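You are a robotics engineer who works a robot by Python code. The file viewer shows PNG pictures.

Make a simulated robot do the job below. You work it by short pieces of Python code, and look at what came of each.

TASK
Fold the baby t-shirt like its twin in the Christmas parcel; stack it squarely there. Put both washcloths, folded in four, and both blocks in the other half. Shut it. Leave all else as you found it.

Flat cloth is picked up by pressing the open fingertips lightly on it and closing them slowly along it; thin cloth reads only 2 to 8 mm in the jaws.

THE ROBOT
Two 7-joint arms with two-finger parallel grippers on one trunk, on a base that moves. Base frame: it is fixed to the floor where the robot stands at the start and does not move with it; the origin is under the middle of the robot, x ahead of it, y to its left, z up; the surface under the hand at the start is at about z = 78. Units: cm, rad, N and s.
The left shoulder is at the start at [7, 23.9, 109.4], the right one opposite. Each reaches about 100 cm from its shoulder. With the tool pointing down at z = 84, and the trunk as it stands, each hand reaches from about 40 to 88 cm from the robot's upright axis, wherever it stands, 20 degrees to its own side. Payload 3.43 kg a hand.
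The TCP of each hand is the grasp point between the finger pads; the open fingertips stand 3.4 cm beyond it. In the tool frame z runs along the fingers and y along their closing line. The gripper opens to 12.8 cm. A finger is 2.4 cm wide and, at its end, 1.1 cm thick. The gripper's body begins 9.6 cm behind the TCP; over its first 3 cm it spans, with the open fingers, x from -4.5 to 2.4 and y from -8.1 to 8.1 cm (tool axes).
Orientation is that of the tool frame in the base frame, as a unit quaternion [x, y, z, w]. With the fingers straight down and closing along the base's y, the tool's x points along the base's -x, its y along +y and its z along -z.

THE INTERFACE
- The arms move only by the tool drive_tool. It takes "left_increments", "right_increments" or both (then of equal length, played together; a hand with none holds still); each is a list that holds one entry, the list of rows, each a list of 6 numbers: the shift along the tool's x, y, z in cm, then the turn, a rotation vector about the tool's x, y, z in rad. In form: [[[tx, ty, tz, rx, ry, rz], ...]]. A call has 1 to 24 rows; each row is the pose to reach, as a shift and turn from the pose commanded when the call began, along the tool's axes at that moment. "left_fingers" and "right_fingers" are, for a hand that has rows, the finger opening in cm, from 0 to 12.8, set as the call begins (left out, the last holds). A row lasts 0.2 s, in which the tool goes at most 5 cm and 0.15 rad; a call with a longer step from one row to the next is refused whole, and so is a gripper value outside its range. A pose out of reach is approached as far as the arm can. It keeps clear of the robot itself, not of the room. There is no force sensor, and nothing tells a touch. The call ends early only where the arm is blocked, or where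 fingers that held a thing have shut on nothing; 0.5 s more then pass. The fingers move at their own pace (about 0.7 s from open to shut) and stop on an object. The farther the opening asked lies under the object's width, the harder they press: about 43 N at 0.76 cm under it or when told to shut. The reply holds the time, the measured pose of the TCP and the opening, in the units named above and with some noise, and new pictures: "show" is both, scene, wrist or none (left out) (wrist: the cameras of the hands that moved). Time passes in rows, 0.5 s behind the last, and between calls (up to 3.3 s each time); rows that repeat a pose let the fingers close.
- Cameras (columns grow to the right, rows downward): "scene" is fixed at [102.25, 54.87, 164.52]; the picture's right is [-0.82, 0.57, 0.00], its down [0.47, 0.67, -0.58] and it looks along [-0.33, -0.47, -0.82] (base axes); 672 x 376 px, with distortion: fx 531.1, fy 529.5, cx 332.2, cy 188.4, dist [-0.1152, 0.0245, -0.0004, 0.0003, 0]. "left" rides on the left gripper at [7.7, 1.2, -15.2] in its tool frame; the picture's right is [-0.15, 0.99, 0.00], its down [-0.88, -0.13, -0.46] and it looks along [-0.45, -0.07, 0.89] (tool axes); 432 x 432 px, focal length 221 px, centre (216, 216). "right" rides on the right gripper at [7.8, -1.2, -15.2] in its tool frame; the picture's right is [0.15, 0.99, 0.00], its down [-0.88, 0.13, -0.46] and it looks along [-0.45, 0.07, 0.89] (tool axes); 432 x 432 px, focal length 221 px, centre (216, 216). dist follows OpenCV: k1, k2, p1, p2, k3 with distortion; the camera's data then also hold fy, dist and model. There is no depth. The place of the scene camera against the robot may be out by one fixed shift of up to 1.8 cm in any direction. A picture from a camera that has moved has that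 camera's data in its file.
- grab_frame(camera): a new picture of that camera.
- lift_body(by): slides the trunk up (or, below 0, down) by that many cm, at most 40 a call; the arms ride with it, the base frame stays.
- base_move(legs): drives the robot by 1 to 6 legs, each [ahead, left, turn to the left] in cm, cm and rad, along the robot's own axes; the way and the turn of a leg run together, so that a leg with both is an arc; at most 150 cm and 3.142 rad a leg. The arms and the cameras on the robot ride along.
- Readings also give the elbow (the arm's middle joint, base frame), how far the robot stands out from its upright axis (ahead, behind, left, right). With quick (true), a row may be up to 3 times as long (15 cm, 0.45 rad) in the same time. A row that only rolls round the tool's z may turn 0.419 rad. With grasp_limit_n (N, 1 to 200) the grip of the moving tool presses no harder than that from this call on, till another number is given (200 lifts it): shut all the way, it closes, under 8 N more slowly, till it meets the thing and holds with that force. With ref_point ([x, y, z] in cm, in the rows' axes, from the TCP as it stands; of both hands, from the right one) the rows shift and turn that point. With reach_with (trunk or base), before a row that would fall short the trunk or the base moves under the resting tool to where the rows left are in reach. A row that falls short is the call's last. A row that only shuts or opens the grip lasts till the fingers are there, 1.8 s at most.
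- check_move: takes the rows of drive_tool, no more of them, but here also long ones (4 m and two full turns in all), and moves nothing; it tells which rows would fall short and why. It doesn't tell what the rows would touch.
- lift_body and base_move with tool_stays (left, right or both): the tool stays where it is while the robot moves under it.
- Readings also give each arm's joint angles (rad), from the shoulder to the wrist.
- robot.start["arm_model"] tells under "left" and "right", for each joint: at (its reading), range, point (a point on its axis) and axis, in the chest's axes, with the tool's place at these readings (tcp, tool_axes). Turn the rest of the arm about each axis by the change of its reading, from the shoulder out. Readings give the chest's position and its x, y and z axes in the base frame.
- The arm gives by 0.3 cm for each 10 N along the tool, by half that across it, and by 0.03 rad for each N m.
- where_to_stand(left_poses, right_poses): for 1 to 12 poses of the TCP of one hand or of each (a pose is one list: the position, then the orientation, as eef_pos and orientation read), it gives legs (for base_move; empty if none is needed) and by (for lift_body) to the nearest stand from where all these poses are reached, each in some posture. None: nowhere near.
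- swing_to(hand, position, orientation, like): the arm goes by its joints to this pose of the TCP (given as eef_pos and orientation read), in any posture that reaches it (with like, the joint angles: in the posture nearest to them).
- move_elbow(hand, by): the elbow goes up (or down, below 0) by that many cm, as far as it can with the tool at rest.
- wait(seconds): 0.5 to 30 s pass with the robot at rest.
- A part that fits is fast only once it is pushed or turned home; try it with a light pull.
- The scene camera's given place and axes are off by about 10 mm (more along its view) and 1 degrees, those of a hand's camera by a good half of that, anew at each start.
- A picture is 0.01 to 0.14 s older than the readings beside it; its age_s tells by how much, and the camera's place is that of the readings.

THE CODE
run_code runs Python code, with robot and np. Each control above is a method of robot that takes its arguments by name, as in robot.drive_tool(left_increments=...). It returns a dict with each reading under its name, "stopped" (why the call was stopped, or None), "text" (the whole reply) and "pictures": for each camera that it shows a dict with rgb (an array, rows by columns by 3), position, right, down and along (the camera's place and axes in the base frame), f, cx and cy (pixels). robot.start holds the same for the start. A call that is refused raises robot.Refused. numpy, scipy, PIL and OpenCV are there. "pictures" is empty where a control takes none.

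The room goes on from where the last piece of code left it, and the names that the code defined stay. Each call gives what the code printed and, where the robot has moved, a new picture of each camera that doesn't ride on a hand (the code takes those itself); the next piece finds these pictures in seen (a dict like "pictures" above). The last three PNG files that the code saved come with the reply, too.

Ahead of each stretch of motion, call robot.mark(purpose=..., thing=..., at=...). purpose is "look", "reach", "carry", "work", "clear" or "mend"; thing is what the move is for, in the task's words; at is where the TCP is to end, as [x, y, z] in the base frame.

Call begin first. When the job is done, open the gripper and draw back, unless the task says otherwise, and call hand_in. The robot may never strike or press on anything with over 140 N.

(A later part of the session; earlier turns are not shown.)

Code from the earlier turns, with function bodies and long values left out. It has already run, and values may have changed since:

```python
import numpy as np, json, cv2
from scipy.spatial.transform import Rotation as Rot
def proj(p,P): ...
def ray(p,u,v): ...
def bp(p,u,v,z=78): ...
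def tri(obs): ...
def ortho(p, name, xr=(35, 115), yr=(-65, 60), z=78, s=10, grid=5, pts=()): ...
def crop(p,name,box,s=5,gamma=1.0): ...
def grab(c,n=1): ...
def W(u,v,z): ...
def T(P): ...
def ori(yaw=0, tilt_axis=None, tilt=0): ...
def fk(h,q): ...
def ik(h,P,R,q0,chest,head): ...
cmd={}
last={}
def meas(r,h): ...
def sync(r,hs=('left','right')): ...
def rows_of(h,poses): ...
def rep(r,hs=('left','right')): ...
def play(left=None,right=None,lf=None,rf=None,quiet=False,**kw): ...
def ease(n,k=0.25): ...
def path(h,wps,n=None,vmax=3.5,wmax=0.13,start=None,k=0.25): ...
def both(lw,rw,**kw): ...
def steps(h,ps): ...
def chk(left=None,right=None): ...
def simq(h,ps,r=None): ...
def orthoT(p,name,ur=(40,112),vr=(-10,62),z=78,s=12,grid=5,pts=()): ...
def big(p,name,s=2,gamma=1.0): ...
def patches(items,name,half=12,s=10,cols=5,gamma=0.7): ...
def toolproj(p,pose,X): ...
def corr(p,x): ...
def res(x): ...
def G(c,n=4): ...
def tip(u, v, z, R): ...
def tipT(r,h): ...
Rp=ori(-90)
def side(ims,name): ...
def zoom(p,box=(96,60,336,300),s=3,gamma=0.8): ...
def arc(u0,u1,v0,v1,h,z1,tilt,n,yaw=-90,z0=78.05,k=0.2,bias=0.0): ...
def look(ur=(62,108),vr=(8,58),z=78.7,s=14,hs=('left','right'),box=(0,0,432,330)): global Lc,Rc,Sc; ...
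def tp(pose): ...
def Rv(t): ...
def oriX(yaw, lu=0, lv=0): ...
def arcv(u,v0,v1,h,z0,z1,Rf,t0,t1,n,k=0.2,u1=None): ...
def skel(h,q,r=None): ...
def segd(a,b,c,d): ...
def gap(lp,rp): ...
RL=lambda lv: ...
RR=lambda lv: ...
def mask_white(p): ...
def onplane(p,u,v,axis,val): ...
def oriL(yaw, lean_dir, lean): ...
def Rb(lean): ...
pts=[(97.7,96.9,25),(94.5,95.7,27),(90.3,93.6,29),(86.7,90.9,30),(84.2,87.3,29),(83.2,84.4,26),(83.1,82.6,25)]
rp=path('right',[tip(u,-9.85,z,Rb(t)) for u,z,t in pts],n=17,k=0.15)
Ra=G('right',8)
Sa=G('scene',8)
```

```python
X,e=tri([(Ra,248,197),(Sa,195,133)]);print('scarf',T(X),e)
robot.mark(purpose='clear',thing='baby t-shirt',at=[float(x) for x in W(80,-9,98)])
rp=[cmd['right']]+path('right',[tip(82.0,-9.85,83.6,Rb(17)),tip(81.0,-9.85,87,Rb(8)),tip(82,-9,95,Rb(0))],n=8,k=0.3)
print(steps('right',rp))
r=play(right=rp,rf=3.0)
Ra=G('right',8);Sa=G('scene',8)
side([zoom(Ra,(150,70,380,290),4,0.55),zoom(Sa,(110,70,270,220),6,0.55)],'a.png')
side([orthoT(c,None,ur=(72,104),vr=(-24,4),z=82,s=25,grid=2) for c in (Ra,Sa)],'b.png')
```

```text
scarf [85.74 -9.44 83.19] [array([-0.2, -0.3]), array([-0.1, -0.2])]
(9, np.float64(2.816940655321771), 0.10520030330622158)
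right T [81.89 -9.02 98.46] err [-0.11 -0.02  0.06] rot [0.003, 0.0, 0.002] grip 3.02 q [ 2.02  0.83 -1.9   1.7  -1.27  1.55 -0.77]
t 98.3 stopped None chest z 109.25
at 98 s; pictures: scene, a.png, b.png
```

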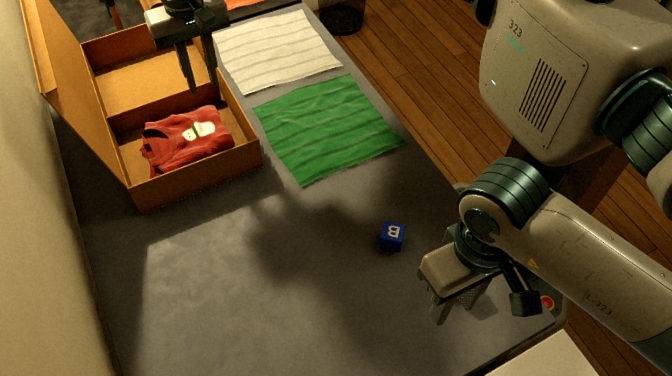

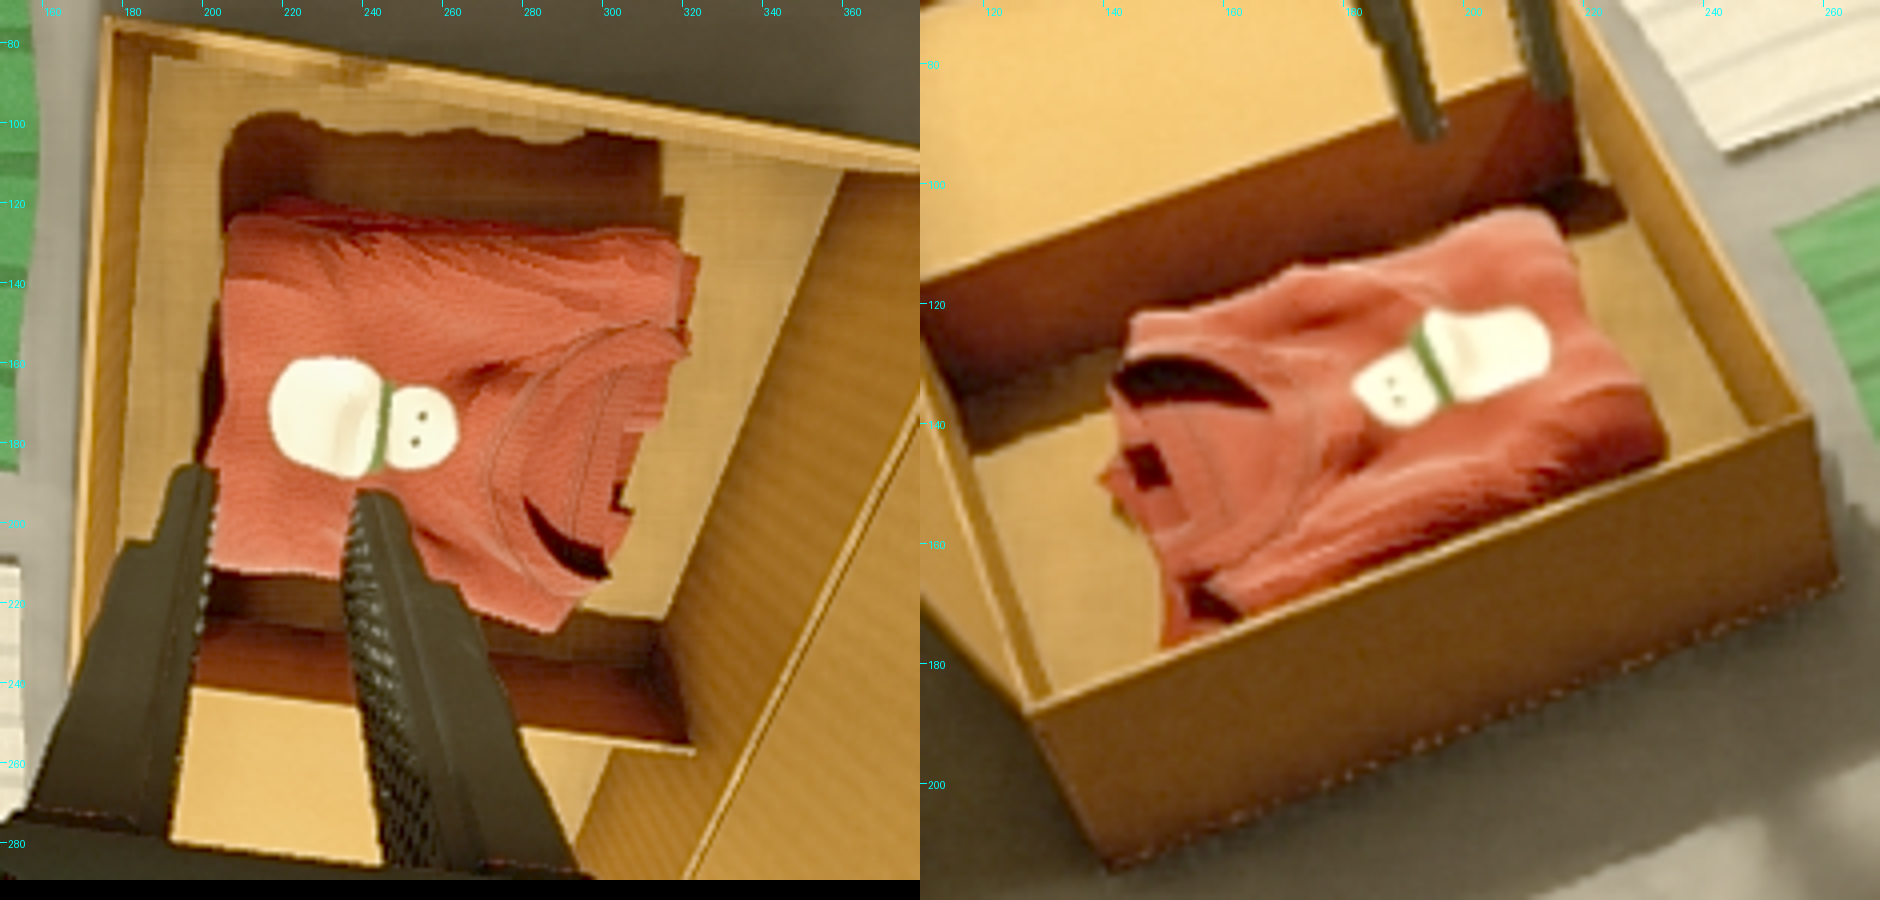

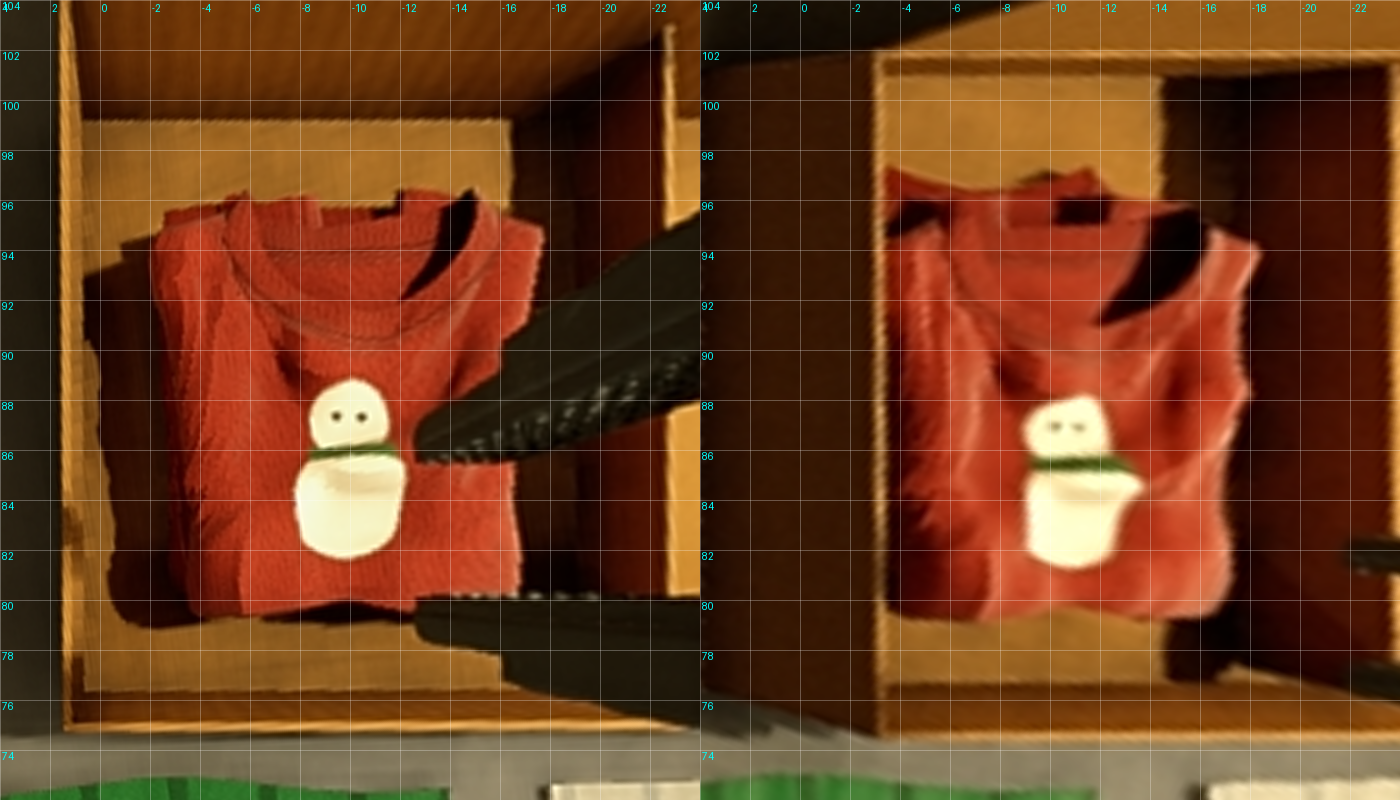

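```python
from scipy.ndimage import uniform_filter,gaussian_filter
def sweep(cams,ur,vr,zs,s=8,win=21):
    sc=[]
    for z in zs:
        I=[gaussian_filter(np.log(np.array(orthoT(c,None,ur=ur,vr=vr,z=z,s=s,grid=0)).astype(float)[...,:2].sum(-1)+10),1.2) for c in cams]
        a,b=I; ma,mb=uniform_filter(a,win),uniform_filter(b,win)
        sc.append((uniform_filter(a*b,win)-ma*mb)/np.sqrt((uniform_filter(a*a,win)-ma*ma+1e-4)*(uniform_filter(b*b,win)-mb*mb+1e-4)))
    sc=np.array(sc);return np.array(zs)[sc.argmax(0)],sc.max(0)
Z,Q=sweep([Ra,Sa],(78,98),(-19,-1),np.arange(80,86,0.2))
print('v',np.arange(-3,-18,-1.5))
for u in np.arange(96,79,-1.5):
    print(u,' '.join(('%5.1f'%Z[int((98-u)*8),int((-1-v)*8)] if Q[int((98-u)*8),int((-1-v)*8)]>0.75 else '  -  ') for v in np.arange(-3,-18,-1.5)))
```

```text
v [ -3.   -4.5  -6.   -7.5  -9.  -10.5 -12.  -13.5 -15.  -16.5]
96.0   -     -     -     -     -     -    82.0   -    83.6   -  
94.5   -     -     -     -     -    82.0   -    83.6  83.6  83.2
93.0  82.6  83.4   -     -    82.6  82.6  83.0  83.8  83.6  83.0
91.5  84.2  83.4  83.2  83.2  83.4   -    83.2  83.8   -    83.0
90.0  84.2  83.4  83.2  83.2  83.6  83.6   -    83.2   -     -  
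88.5  84.2  83.8  83.2  83.2  83.2  83.4  83.2   -     -     -  
87.0  84.2  83.6  83.4  83.0  83.2  83.4  82.6  81.8   -     -  
85.5  81.0  83.6  83.4  83.4  83.8  83.8  83.6  83.0   -     -  
84.0  81.0  83.2  83.8  83.6  84.0  83.6  83.4   -    83.0  82.8
82.5  84.0  83.4  84.0  83.6  83.6  83.4  83.4  83.8  82.8  82.8
81.0  81.0  84.2  84.2   -     -     -    85.4   -     -    82.8
79.5   -     -     -     -     -     -     -     -     -     -
at 98 s; pictures: none, as the robot has not moved
```

```python
robot.mark(purpose='work',thing='baby t-shirt',at=[float(x) for x in W(85.3,-11.5,84.7)])
p1=path('right',[tip(85.3,-6.0,87,Rp),tip(85.3,-6.0,81.2,Rp)],n=7,k=0.35)
p2=path('right',[tip(85.3,-6.1,84.6,Rp),tip(85.3,-8.7,85.6,Rp),tip(85.3,-11.4,84.6,Rp),tip(85.3,-11.5,81.3,Rp)],n=8,start=p1[-1],k=0.25)
p3=path('right',[tip(85.3,-11.5,86,Rp),tip(83,-9,94,Rp)],n=6,start=p2[-1],k=0.3)
rp=p1+p1[-1:]+p2+p2[-1:]+p3; print(steps('right',rp))
r=play(right=rp,rf=4.6)
Ra=G('right',8);Sa=G('scene',8)
side([zoom(Ra,(150,70,380,290),4,0.55),zoom(Sa,(110,70,270,220),6,0.55)],'a.png')
side([orthoT(c,None,ur=(72,104),vr=(-24,4),z=82,s=25,grid=2) for c in (Ra,Sa)],'b.png')
Z,Q=sweep([Ra,Sa],(78,98),(-19,-1),np.arange(80,86,0.2))
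for u in np.arange(96,79,-1.5):
    print(u,' '.join(('%5.1f'%Z[int((98-u)*8),int((-1-v)*8)] if Q[int((98-u)*8),int((-1-v)*8)]>0.75 else '  -  ') for v in np.arange(-3,-18,-1.5)))
orthoT(Sa,'c.png',ur=(42,78),vr=(-48,14),z=78.2,s=22,grid=2)
```

```text
(23, np.float64(3.256957460506153), 1.938090586057955e-16)
right T [82.94 -9.04 97.37] err [-0.06 -0.04 -0.03] rot [0.001, -0.001, 0.002] grip 4.62 q [ 2.    0.82 -1.9   1.67 -1.29  1.54 -0.78]
t 103.3 stopped None chest z 109.2
96.0   -    82.4   -     -     -    81.8  82.0   -    83.8  82.8
94.5   -     -     -     -     -    82.0  82.8  83.6   -     -  
93.0  82.6  83.2  83.0   -    82.6  82.6  83.0  83.8  84.6  84.4
91.5  84.2  83.2  83.0  82.6  83.0  82.8  83.2  83.8  85.0   -  
90.0  84.2  83.2  83.0  82.8  82.6  83.2  84.2   -     -     -  
88.5  84.2  83.2  83.0  82.8  83.0  83.0  84.0   -     -     -  
87.0  84.2  83.2  83.0  82.8  83.0  83.0  84.0   -     -    83.0
85.5  84.0  83.2  83.2  83.0  83.4  83.2  83.4  83.4  83.0  83.0
84.0  84.0  83.0  83.2  83.0  83.4  83.2  82.8  83.0  82.8  82.8
82.5  85.6  82.8  80.8  83.0  82.8  82.6  82.4  83.4  82.4  82.4
81.0  85.6  83.2  83.4  82.6  82.6  82.6   -     -     -    82.2
79.5  84.0   -     -     -     -    85.8  85.2   -     -     -
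at 103 s; pictures: scene, a.png, b.png, c.png
```

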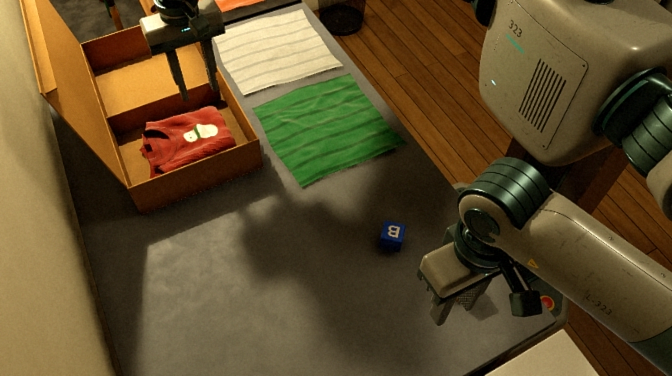

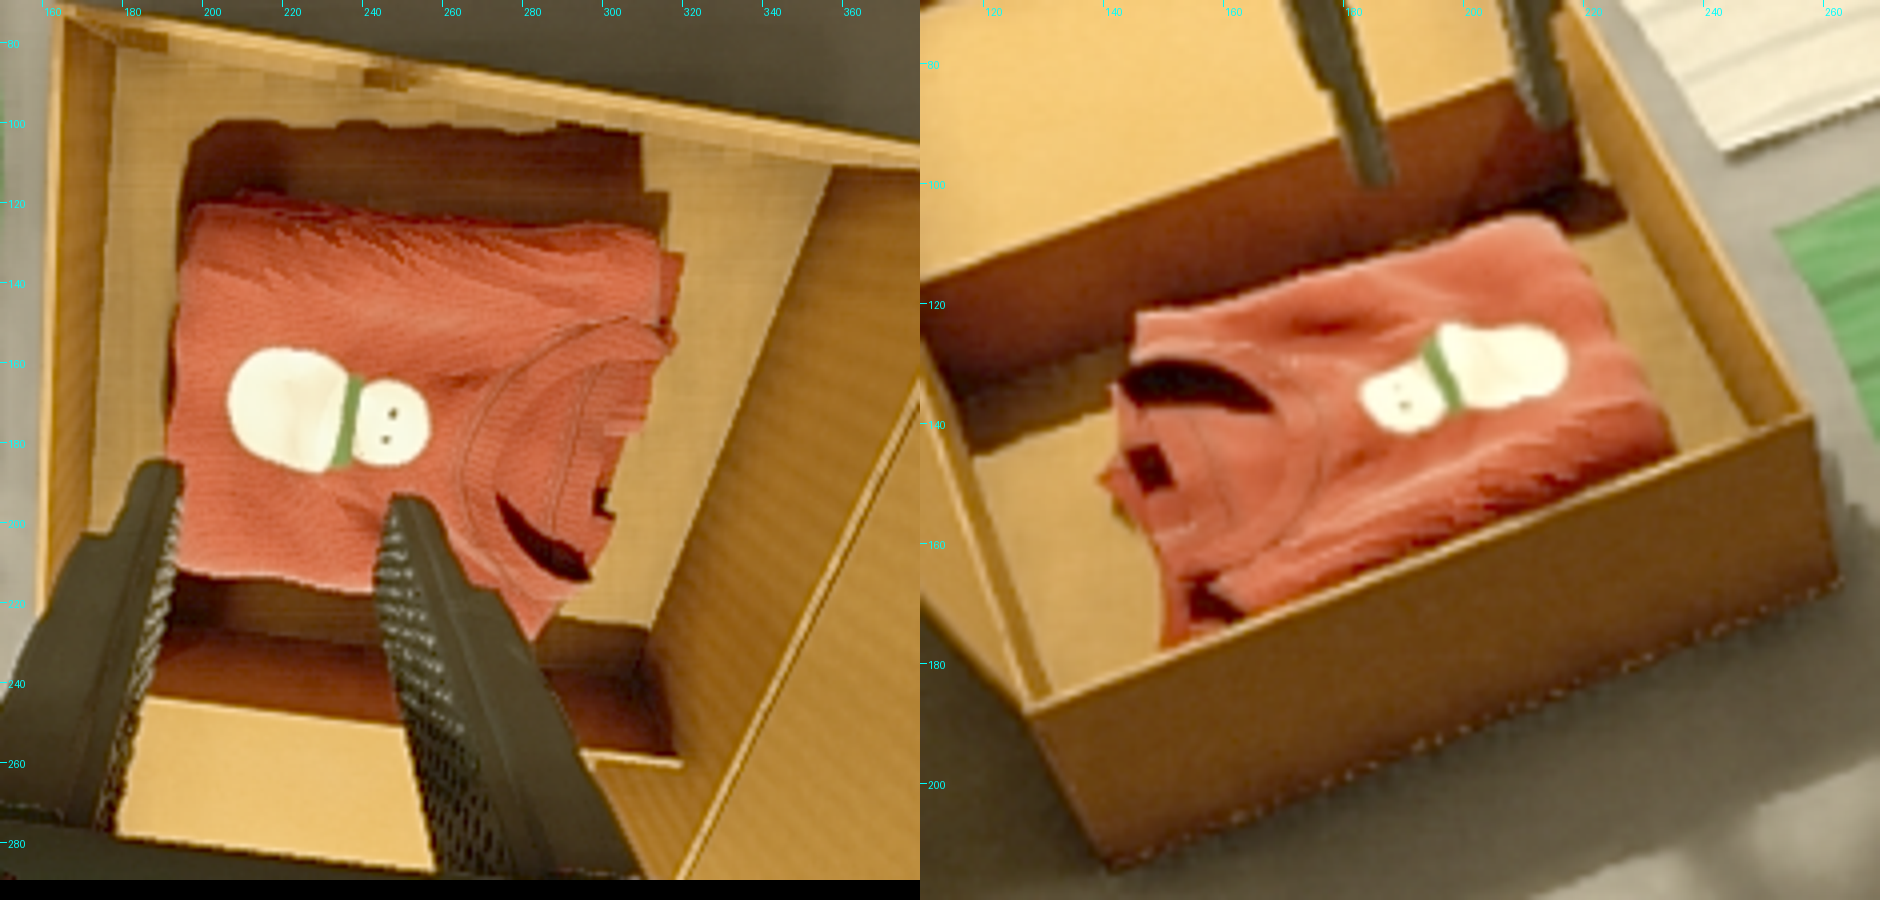

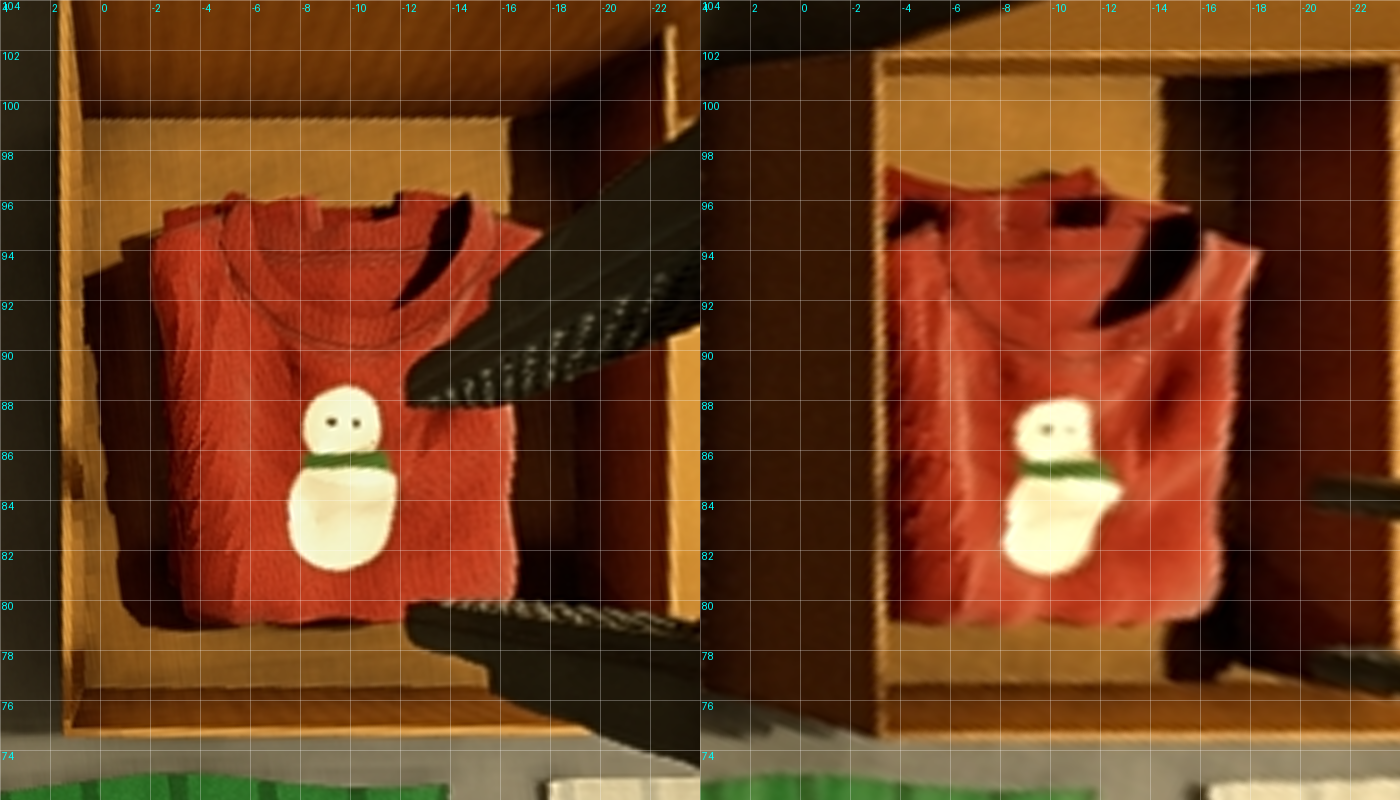

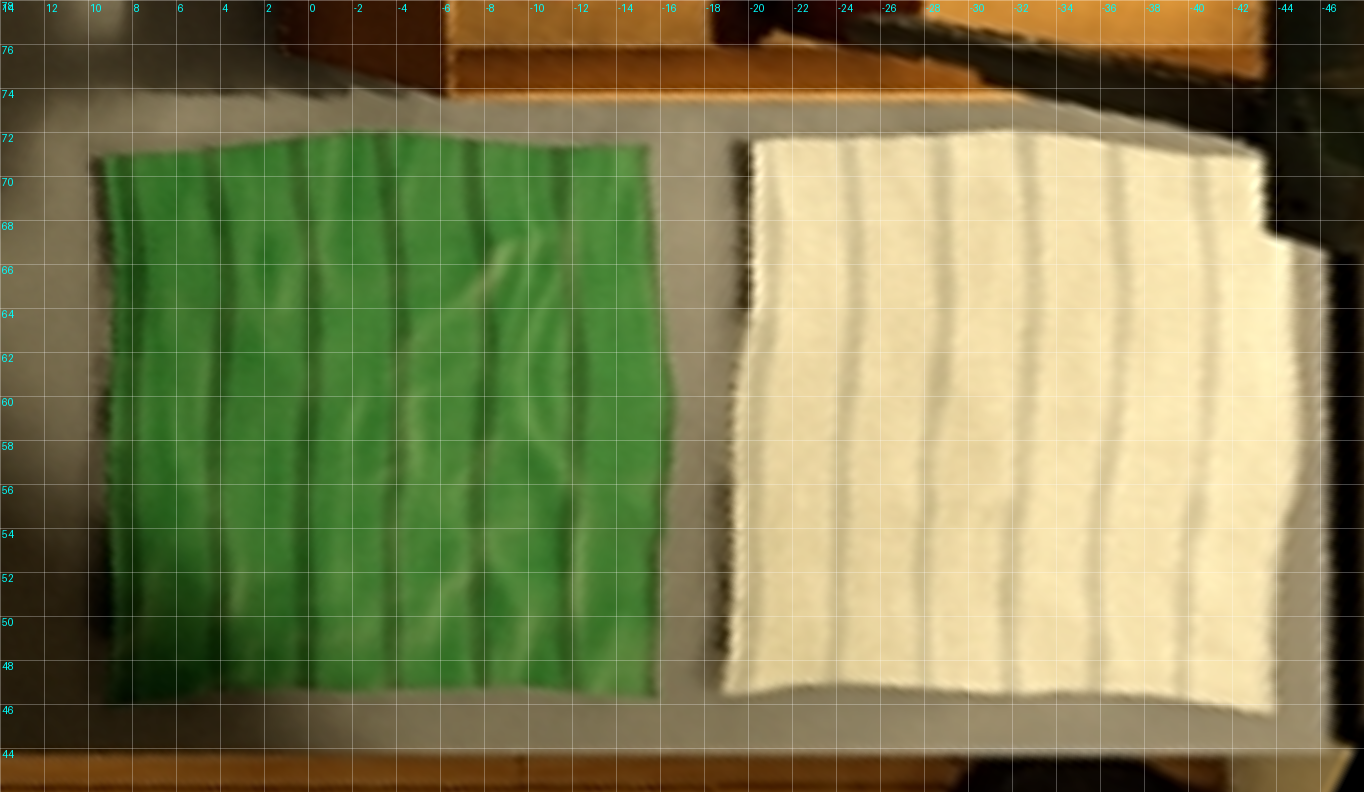

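```python
x,y,hd=last['r']['robot x, y, heading']
d=Rot.from_euler('z',-hd).as_matrix()@(W(16,-17,0)-np.array([x,y,0])); print(d)
robot.mark(purpose='reach',thing='green washcloth',at=[float(x) for x in W(58.8,6.5,81.4)])
r=robot.base_move(legs=[[float(d[0]),float(d[1]),0.0]],tool_stays='right'); last['r']=r
sync(r); rep(r); print(r['robot x, y, heading'],T([*r['robot x, y, heading'][:2],0]))
look(ur=(42,78),vr=(-24,14),z=78.2,s=22)
```

```text
[ -5.02 -39.21   0.  ]
left T [60.72  9.44 98.42] err [0. 0. 0.] rot [0.0, 0.0, 0.0] grip 3.64 q [ 2.04  0.97 -1.75  2.24  1.9  -1.58 -0.32]
right T [82.98 -9.04 97.37] err [0. 0. 0.] rot [0.0, 0.0, 0.0] grip 4.62 q [ 1.89 -0.02 -1.8   1.09 -1.19  1.51 -0.52]
t 111.8 stopped None chest z 109.21
[13.37, -19.4, -0.115] [ 15.63 -17.63   0.  ]
at 112 s; pictures: scene, a.png, b.png, c.png
```

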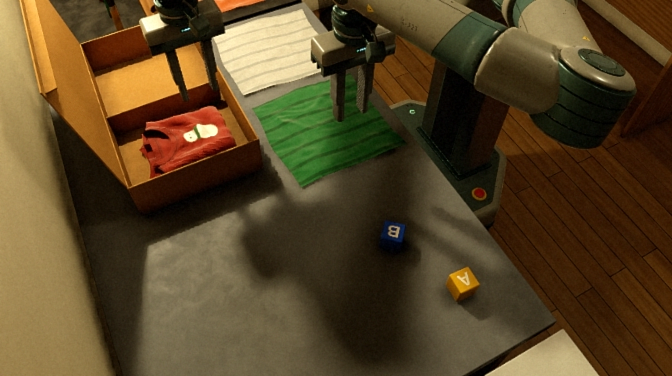

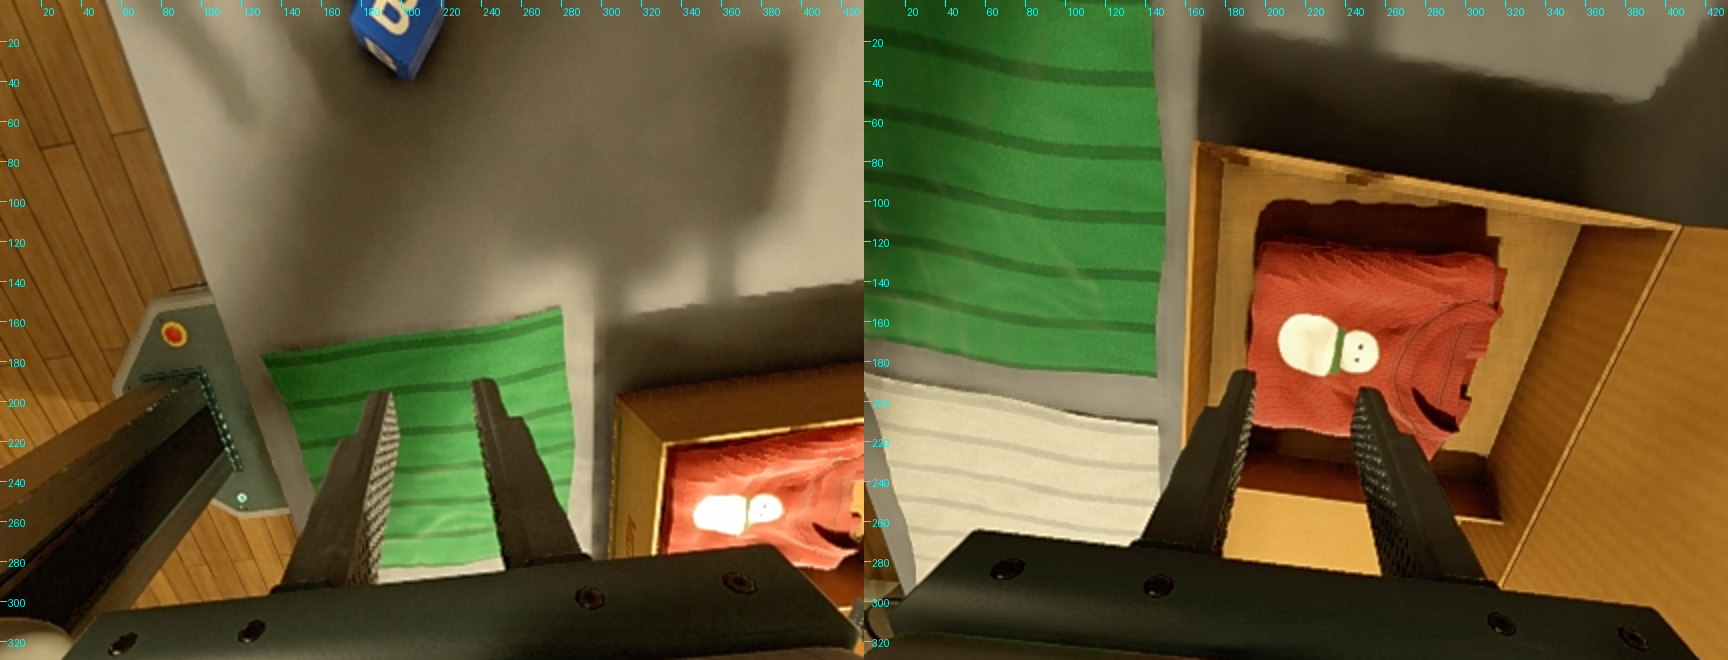

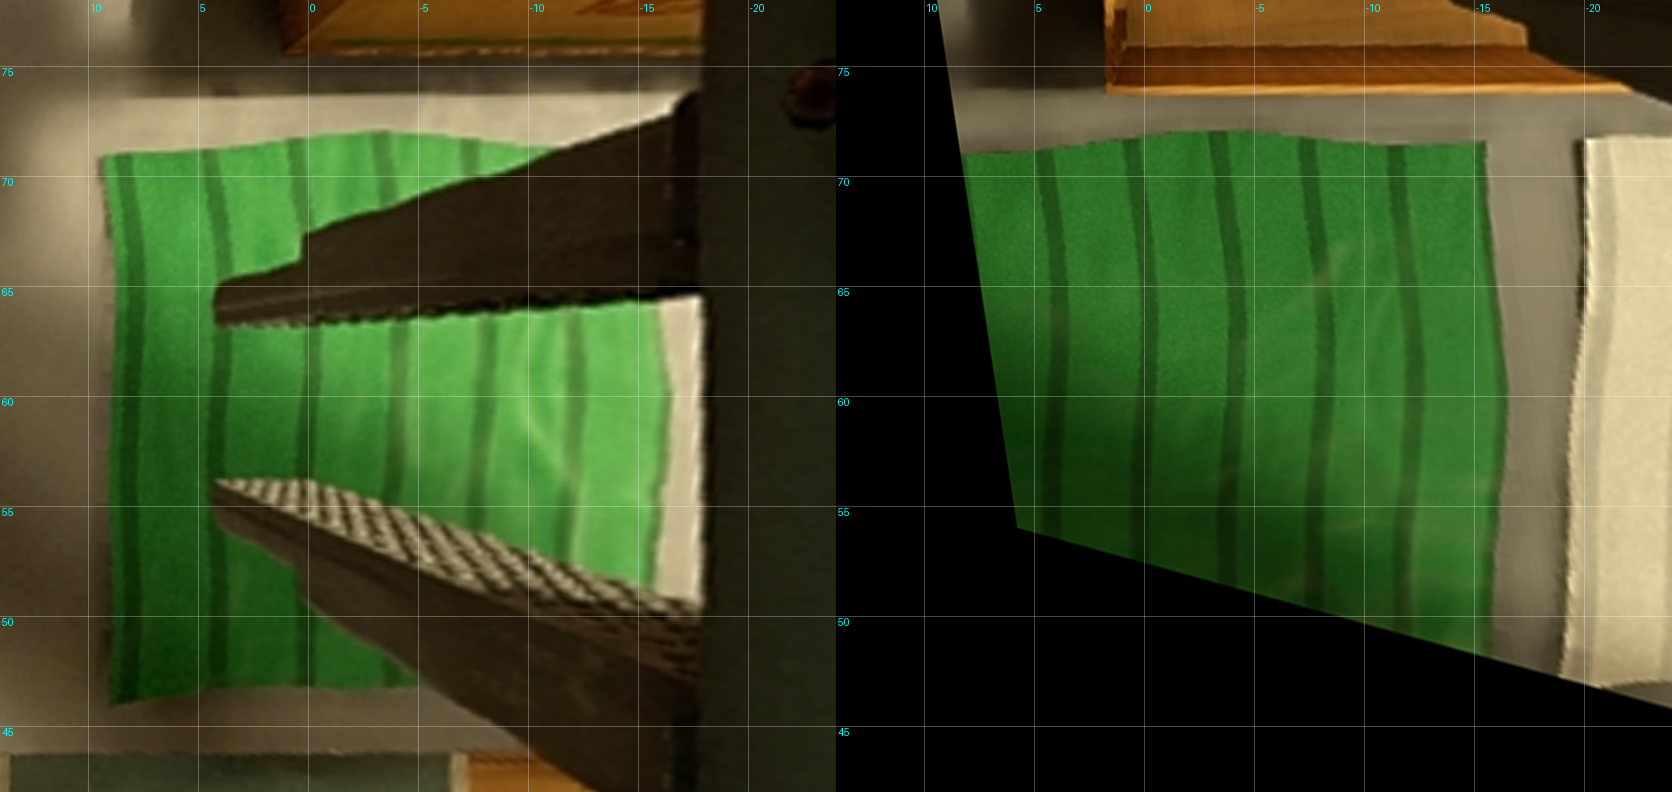

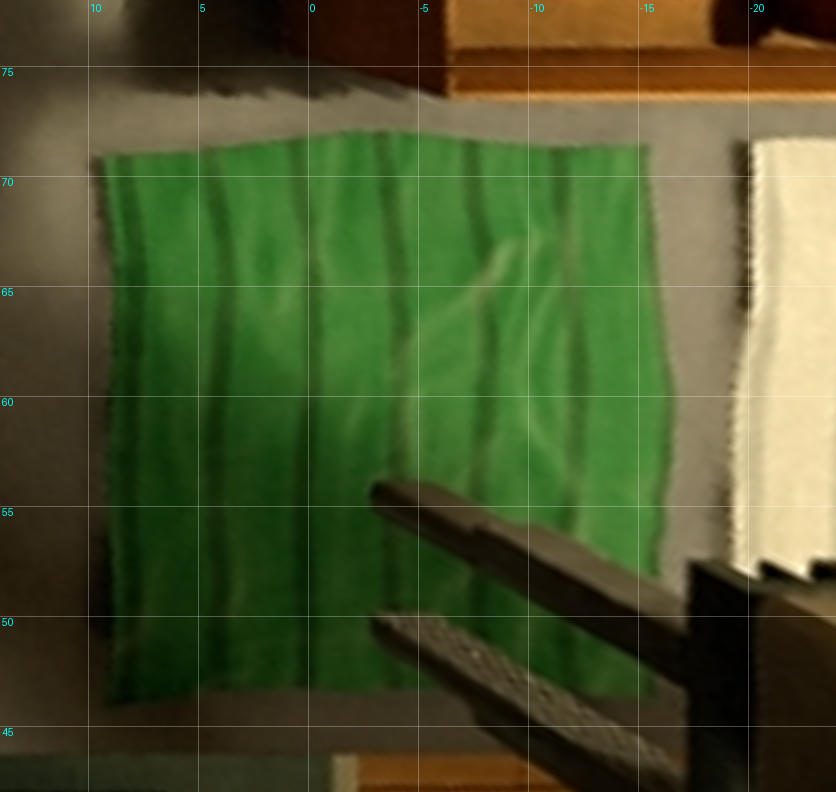

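```python
lp,rp=both([tip(59.3,6.8,86,Rp),tip(58.8,6.0,81,Rp),tip(58.8,6.0,77.97,Rp)],[tip(70,-11.5,92.5,Rp),tip(60.5,-13.4,86,Rp),tip(59,-13.6,81,Rp),tip(59,-13.6,77.97,Rp)],vmax=3.6,k=0.35)
chk(lp,rp);print(gap(lp,rp).min(0))
r=play(lp,rp,lf=3.8,rf=3.8)
La=G('left');Ra=G('right');side([zoom(La),zoom(Ra)],'a.png')
```

```text
left (15, np.float64(1.818896491931116), 0.0008372987478556721)
right (15, np.float64(3.6721893623238446), 0.002287509862806362)
every row is in reach
[19.6  19.55 19.6  19.55]
left T [58.77  5.97 81.51] err [-0.03 -0.03  0.14] rot [0.003, -0.003, 0.002] grip 3.64 q [ 1.73  0.89 -1.9   2.36  1.49 -1.36 -0.11]
right T [ 58.94 -13.63  81.54] err [-0.06 -0.03  0.17] rot [-0.0, 0.003, -0.002] grip 3.72 q [ 1.83  0.14 -1.96  2.07 -1.5   1.14  0.29]
t 115.1 stopped None chest z 109.2
at 115 s; pictures: scene, a.png
```

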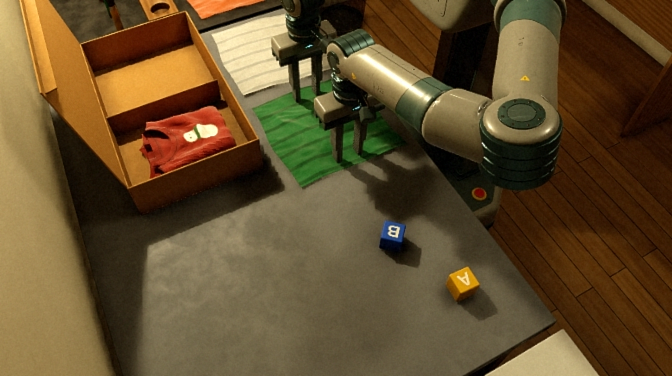

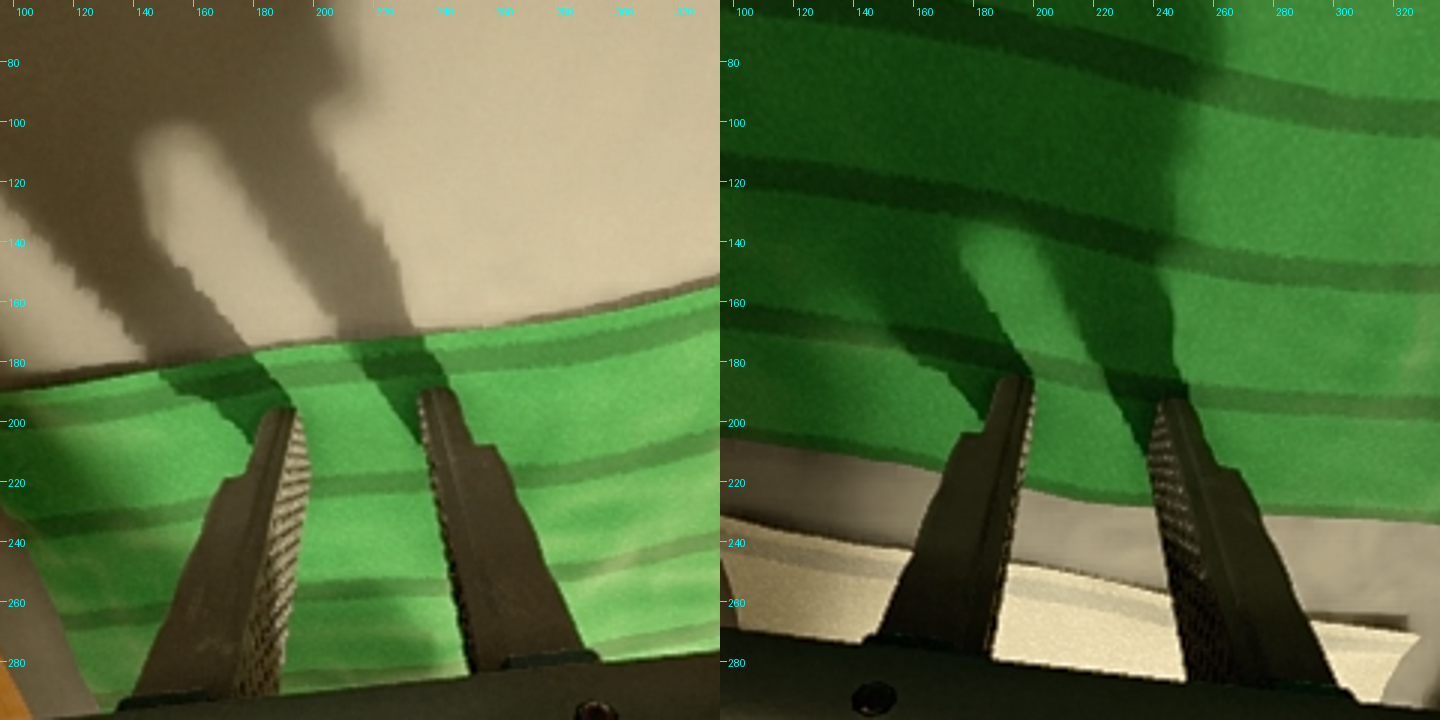

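```python
robot.mark(purpose='work',thing='green washcloth',at=[float(x) for x in W(58.8,6,81.4)])
r=play([cmd['left']]*7,[cmd['right']]*7,lf=0,rf=0,grasp_limit_n=7)
La=G('left');Ra=G('right');Sa=G('scene');side([zoom(La,(0,0,432,330),2),zoom(Ra,(0,0,432,330),2)],'a.png')
orthoT(Sa,'c.png',ur=(42,78),vr=(-24,14),z=78.2,s=22,grid=2)
```

```text
left T [58.79  5.98 81.51] err [-0.01 -0.02  0.14] rot [0.001, 0.001, 0.002] grip 0.21 q [ 1.73  0.89 -1.9   2.36  1.49 -1.36 -0.11]
right T [ 58.96 -13.59  81.53] err [-0.04  0.01  0.16] rot [0.002, -0.004, 0.002] grip 0.2 q [ 1.83  0.14 -1.96  2.07 -1.51  1.14  0.3 ]
t 118.9 stopped None chest z 109.19
at 119 s; pictures: scene, a.png, c.png
```

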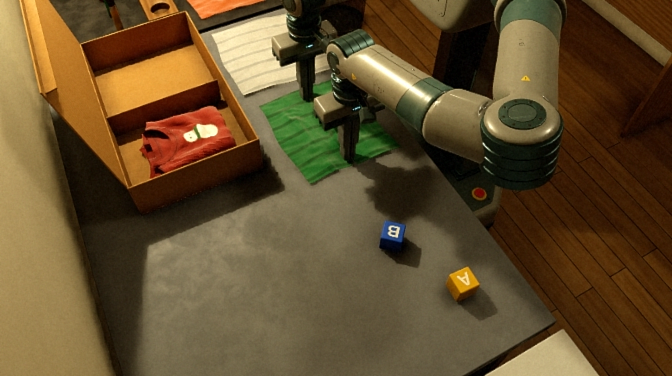

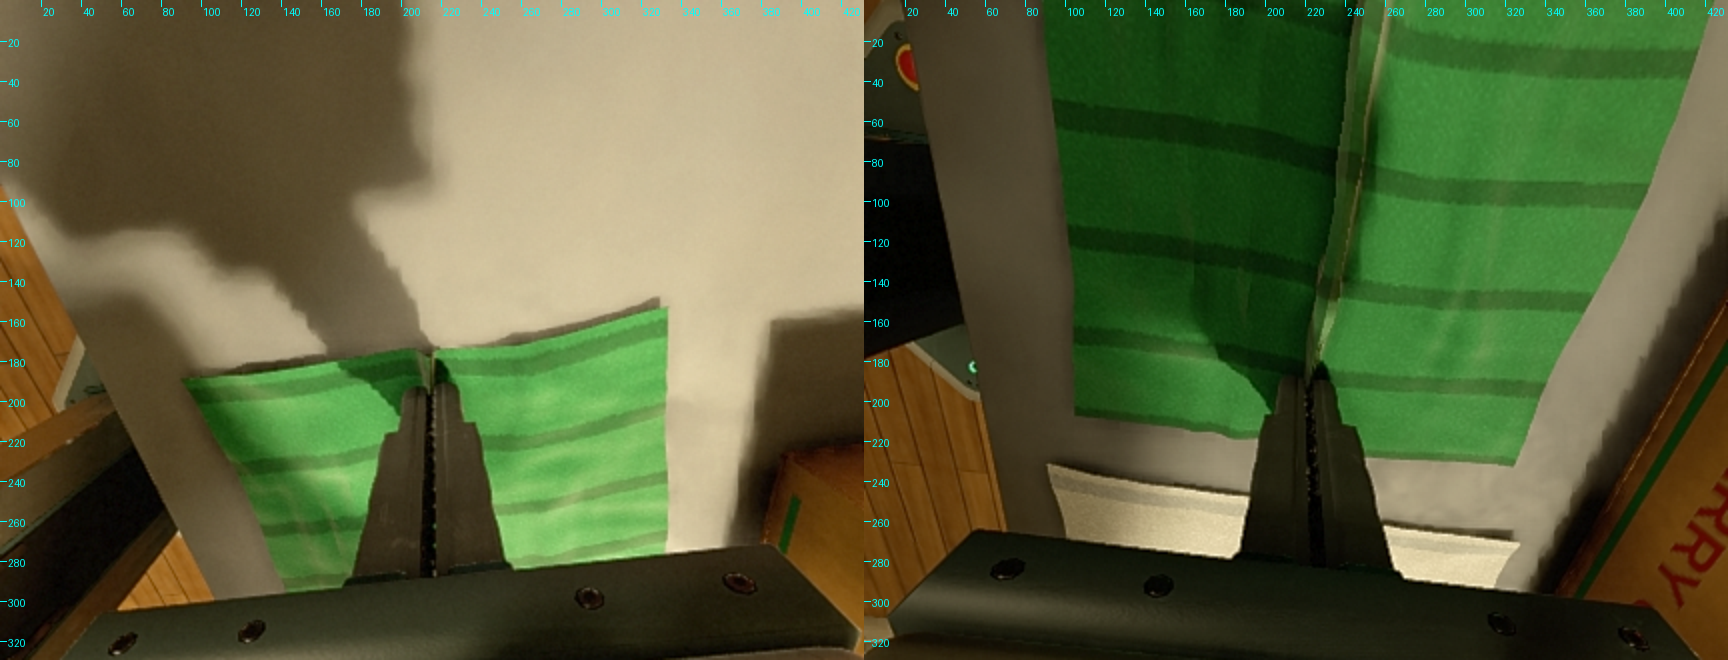

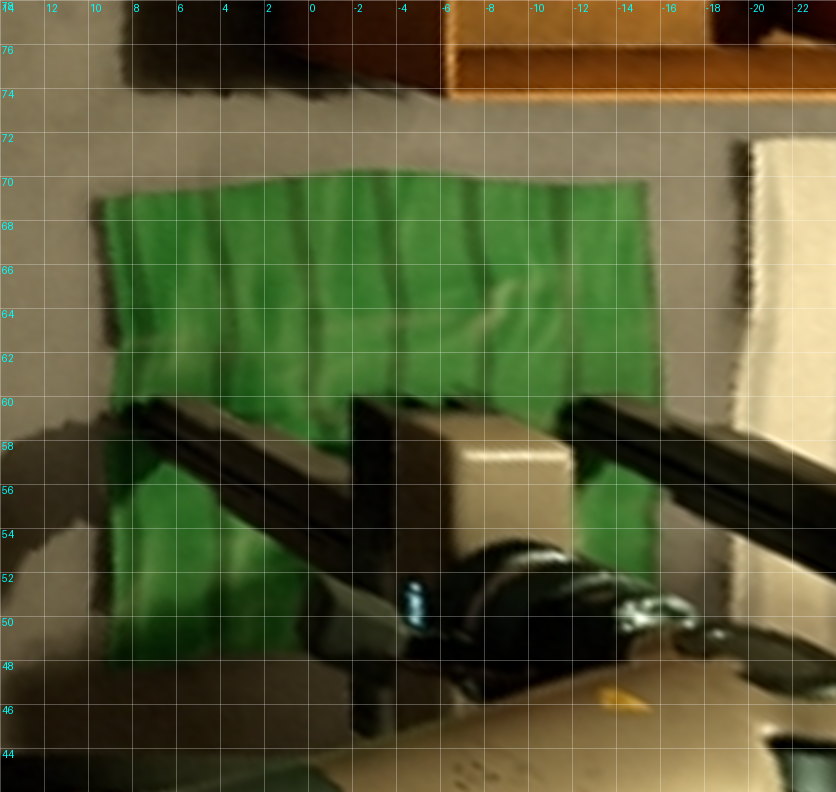

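```python
lp,rp=both([tip(58.6,6.05,84,Rp),tip(57.3,6.1,89,Rp),tip(55.3,6.1,90.8,Rp)],[tip(58.7,-13.65,84,Rp),tip(57.3,-13.7,89,Rp),tip(55.3,-13.7,90.8,Rp)],n=9,k=0.3)
lp=[cmd['left']]+lp;rp=[cmd['right']]+rp
chk(lp,rp)
r=play(lp,rp,lf=0,rf=0,grasp_limit_n=20)
La=G('left');Ra=G('right');Sa=G('scene');side([zoom(La,(96,60,336,300),3),zoom(Ra,(96,0,336,240),3)],'a.png');zoom(Sa,(260,40,440,200),5,0.6).save('b.png')
```

```text
left (10, np.float64(2.260714088830559), 1.938090586057955e-16)
right (10, np.float64(2.2624700443301373), 1.938090586057955e-16)
every row is in reach
left T [55.3   6.01 94.25] err [-0.   -0.09  0.05] rot [-0.001, 0.001, 0.002] grip 0.19 q [ 1.98  0.93 -1.75  2.44  1.84 -1.49 -0.1 ]
right T [ 55.23 -13.77  94.18] err [-0.07 -0.07 -0.02] rot [0.0, 0.0, 0.001] grip 0.2 q [ 2.03  0.18 -1.77  2.14 -1.24  1.25  0.29]
t 122.0 stopped None chest z 109.27
at 122 s; pictures: scene, a.png, b.png
```

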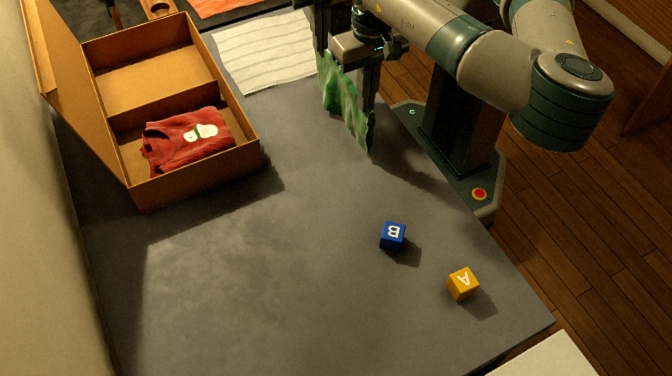

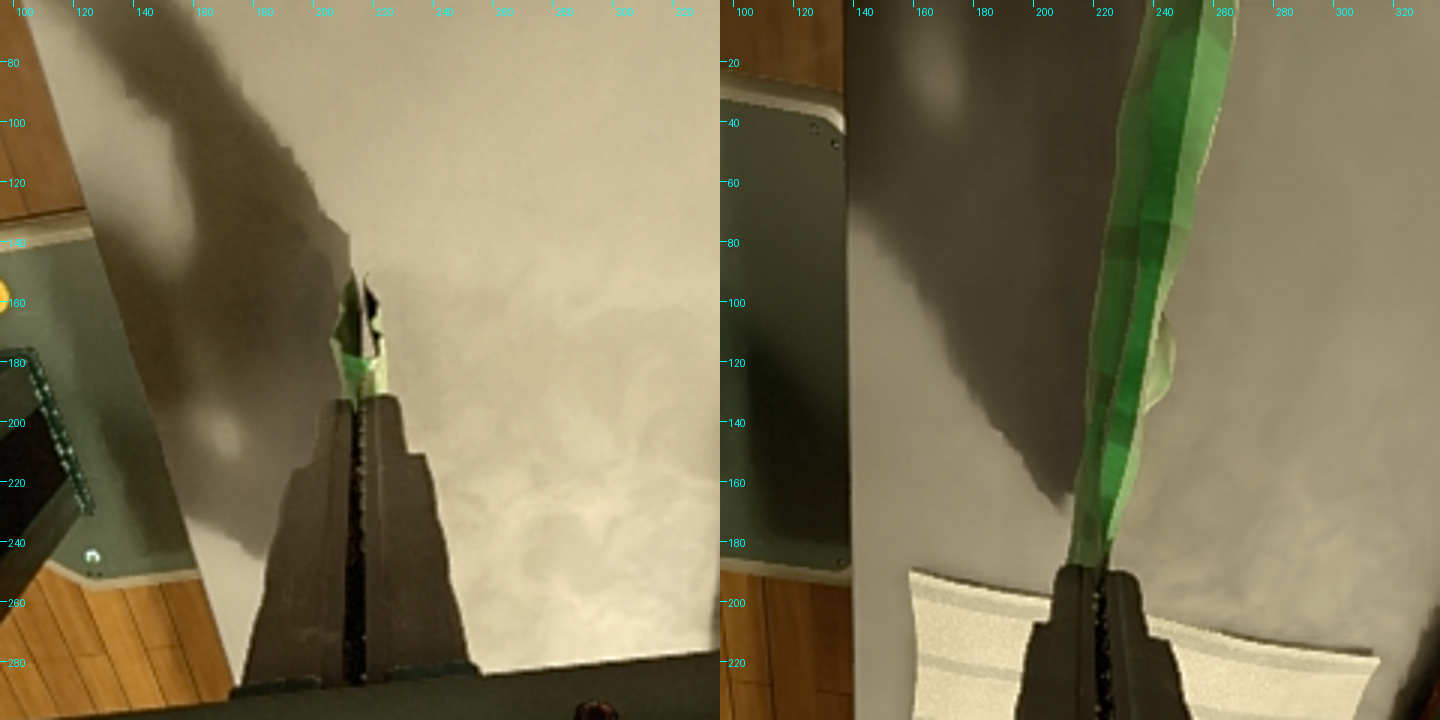

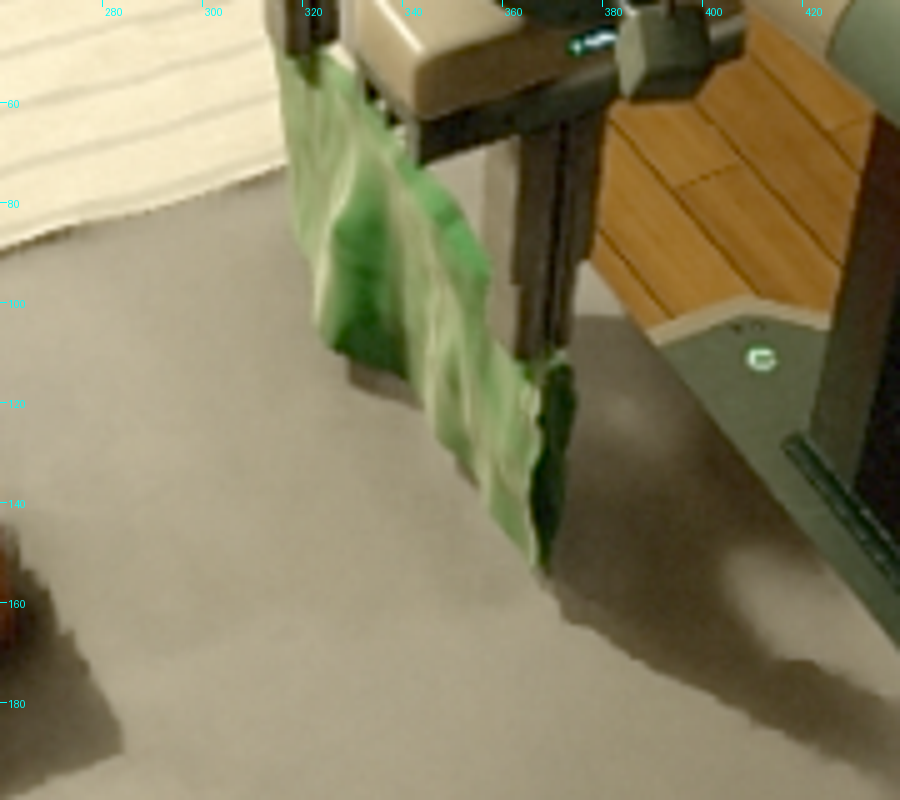

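```python
def lay(v,pts): return [tip(u,v,z,Rv(t)) for u,z,t in pts]
pts=[(56.8,88.7,3),(60,86.4,8),(63.5,83.4,14),(66.4,80.7,19),(67.7,79.3,20)]
lp,rp=both(lay(6.1,pts),lay(-13.7,pts),n=12,k=0.25)
robot.mark(purpose='work',thing='green washcloth',at=[float(x) for x in lp[-1][0]])
r=play(lp,rp)
look(ur=(48,78),vr=(-22,14),z=78.4,s=22)
```

```text
left T [68.85  6.05 82.54] err [-0.02 -0.05  0.05] rot [-0.003, 0.001, 0.005] grip 0.19 q [ 1.7   0.71 -1.87  1.76  1.92 -1.52 -0.58]
right T [ 68.86 -13.81  82.5 ] err [-0.01 -0.11  0.01] rot [0.004, -0.001, -0.002] grip 0.2 q [ 1.68  0.16 -1.85  1.51 -1.1   1.41 -0.32]
t 124.9 stopped None chest z 109.27
at 125 s; pictures: scene, a.png, b.png, c.png
```

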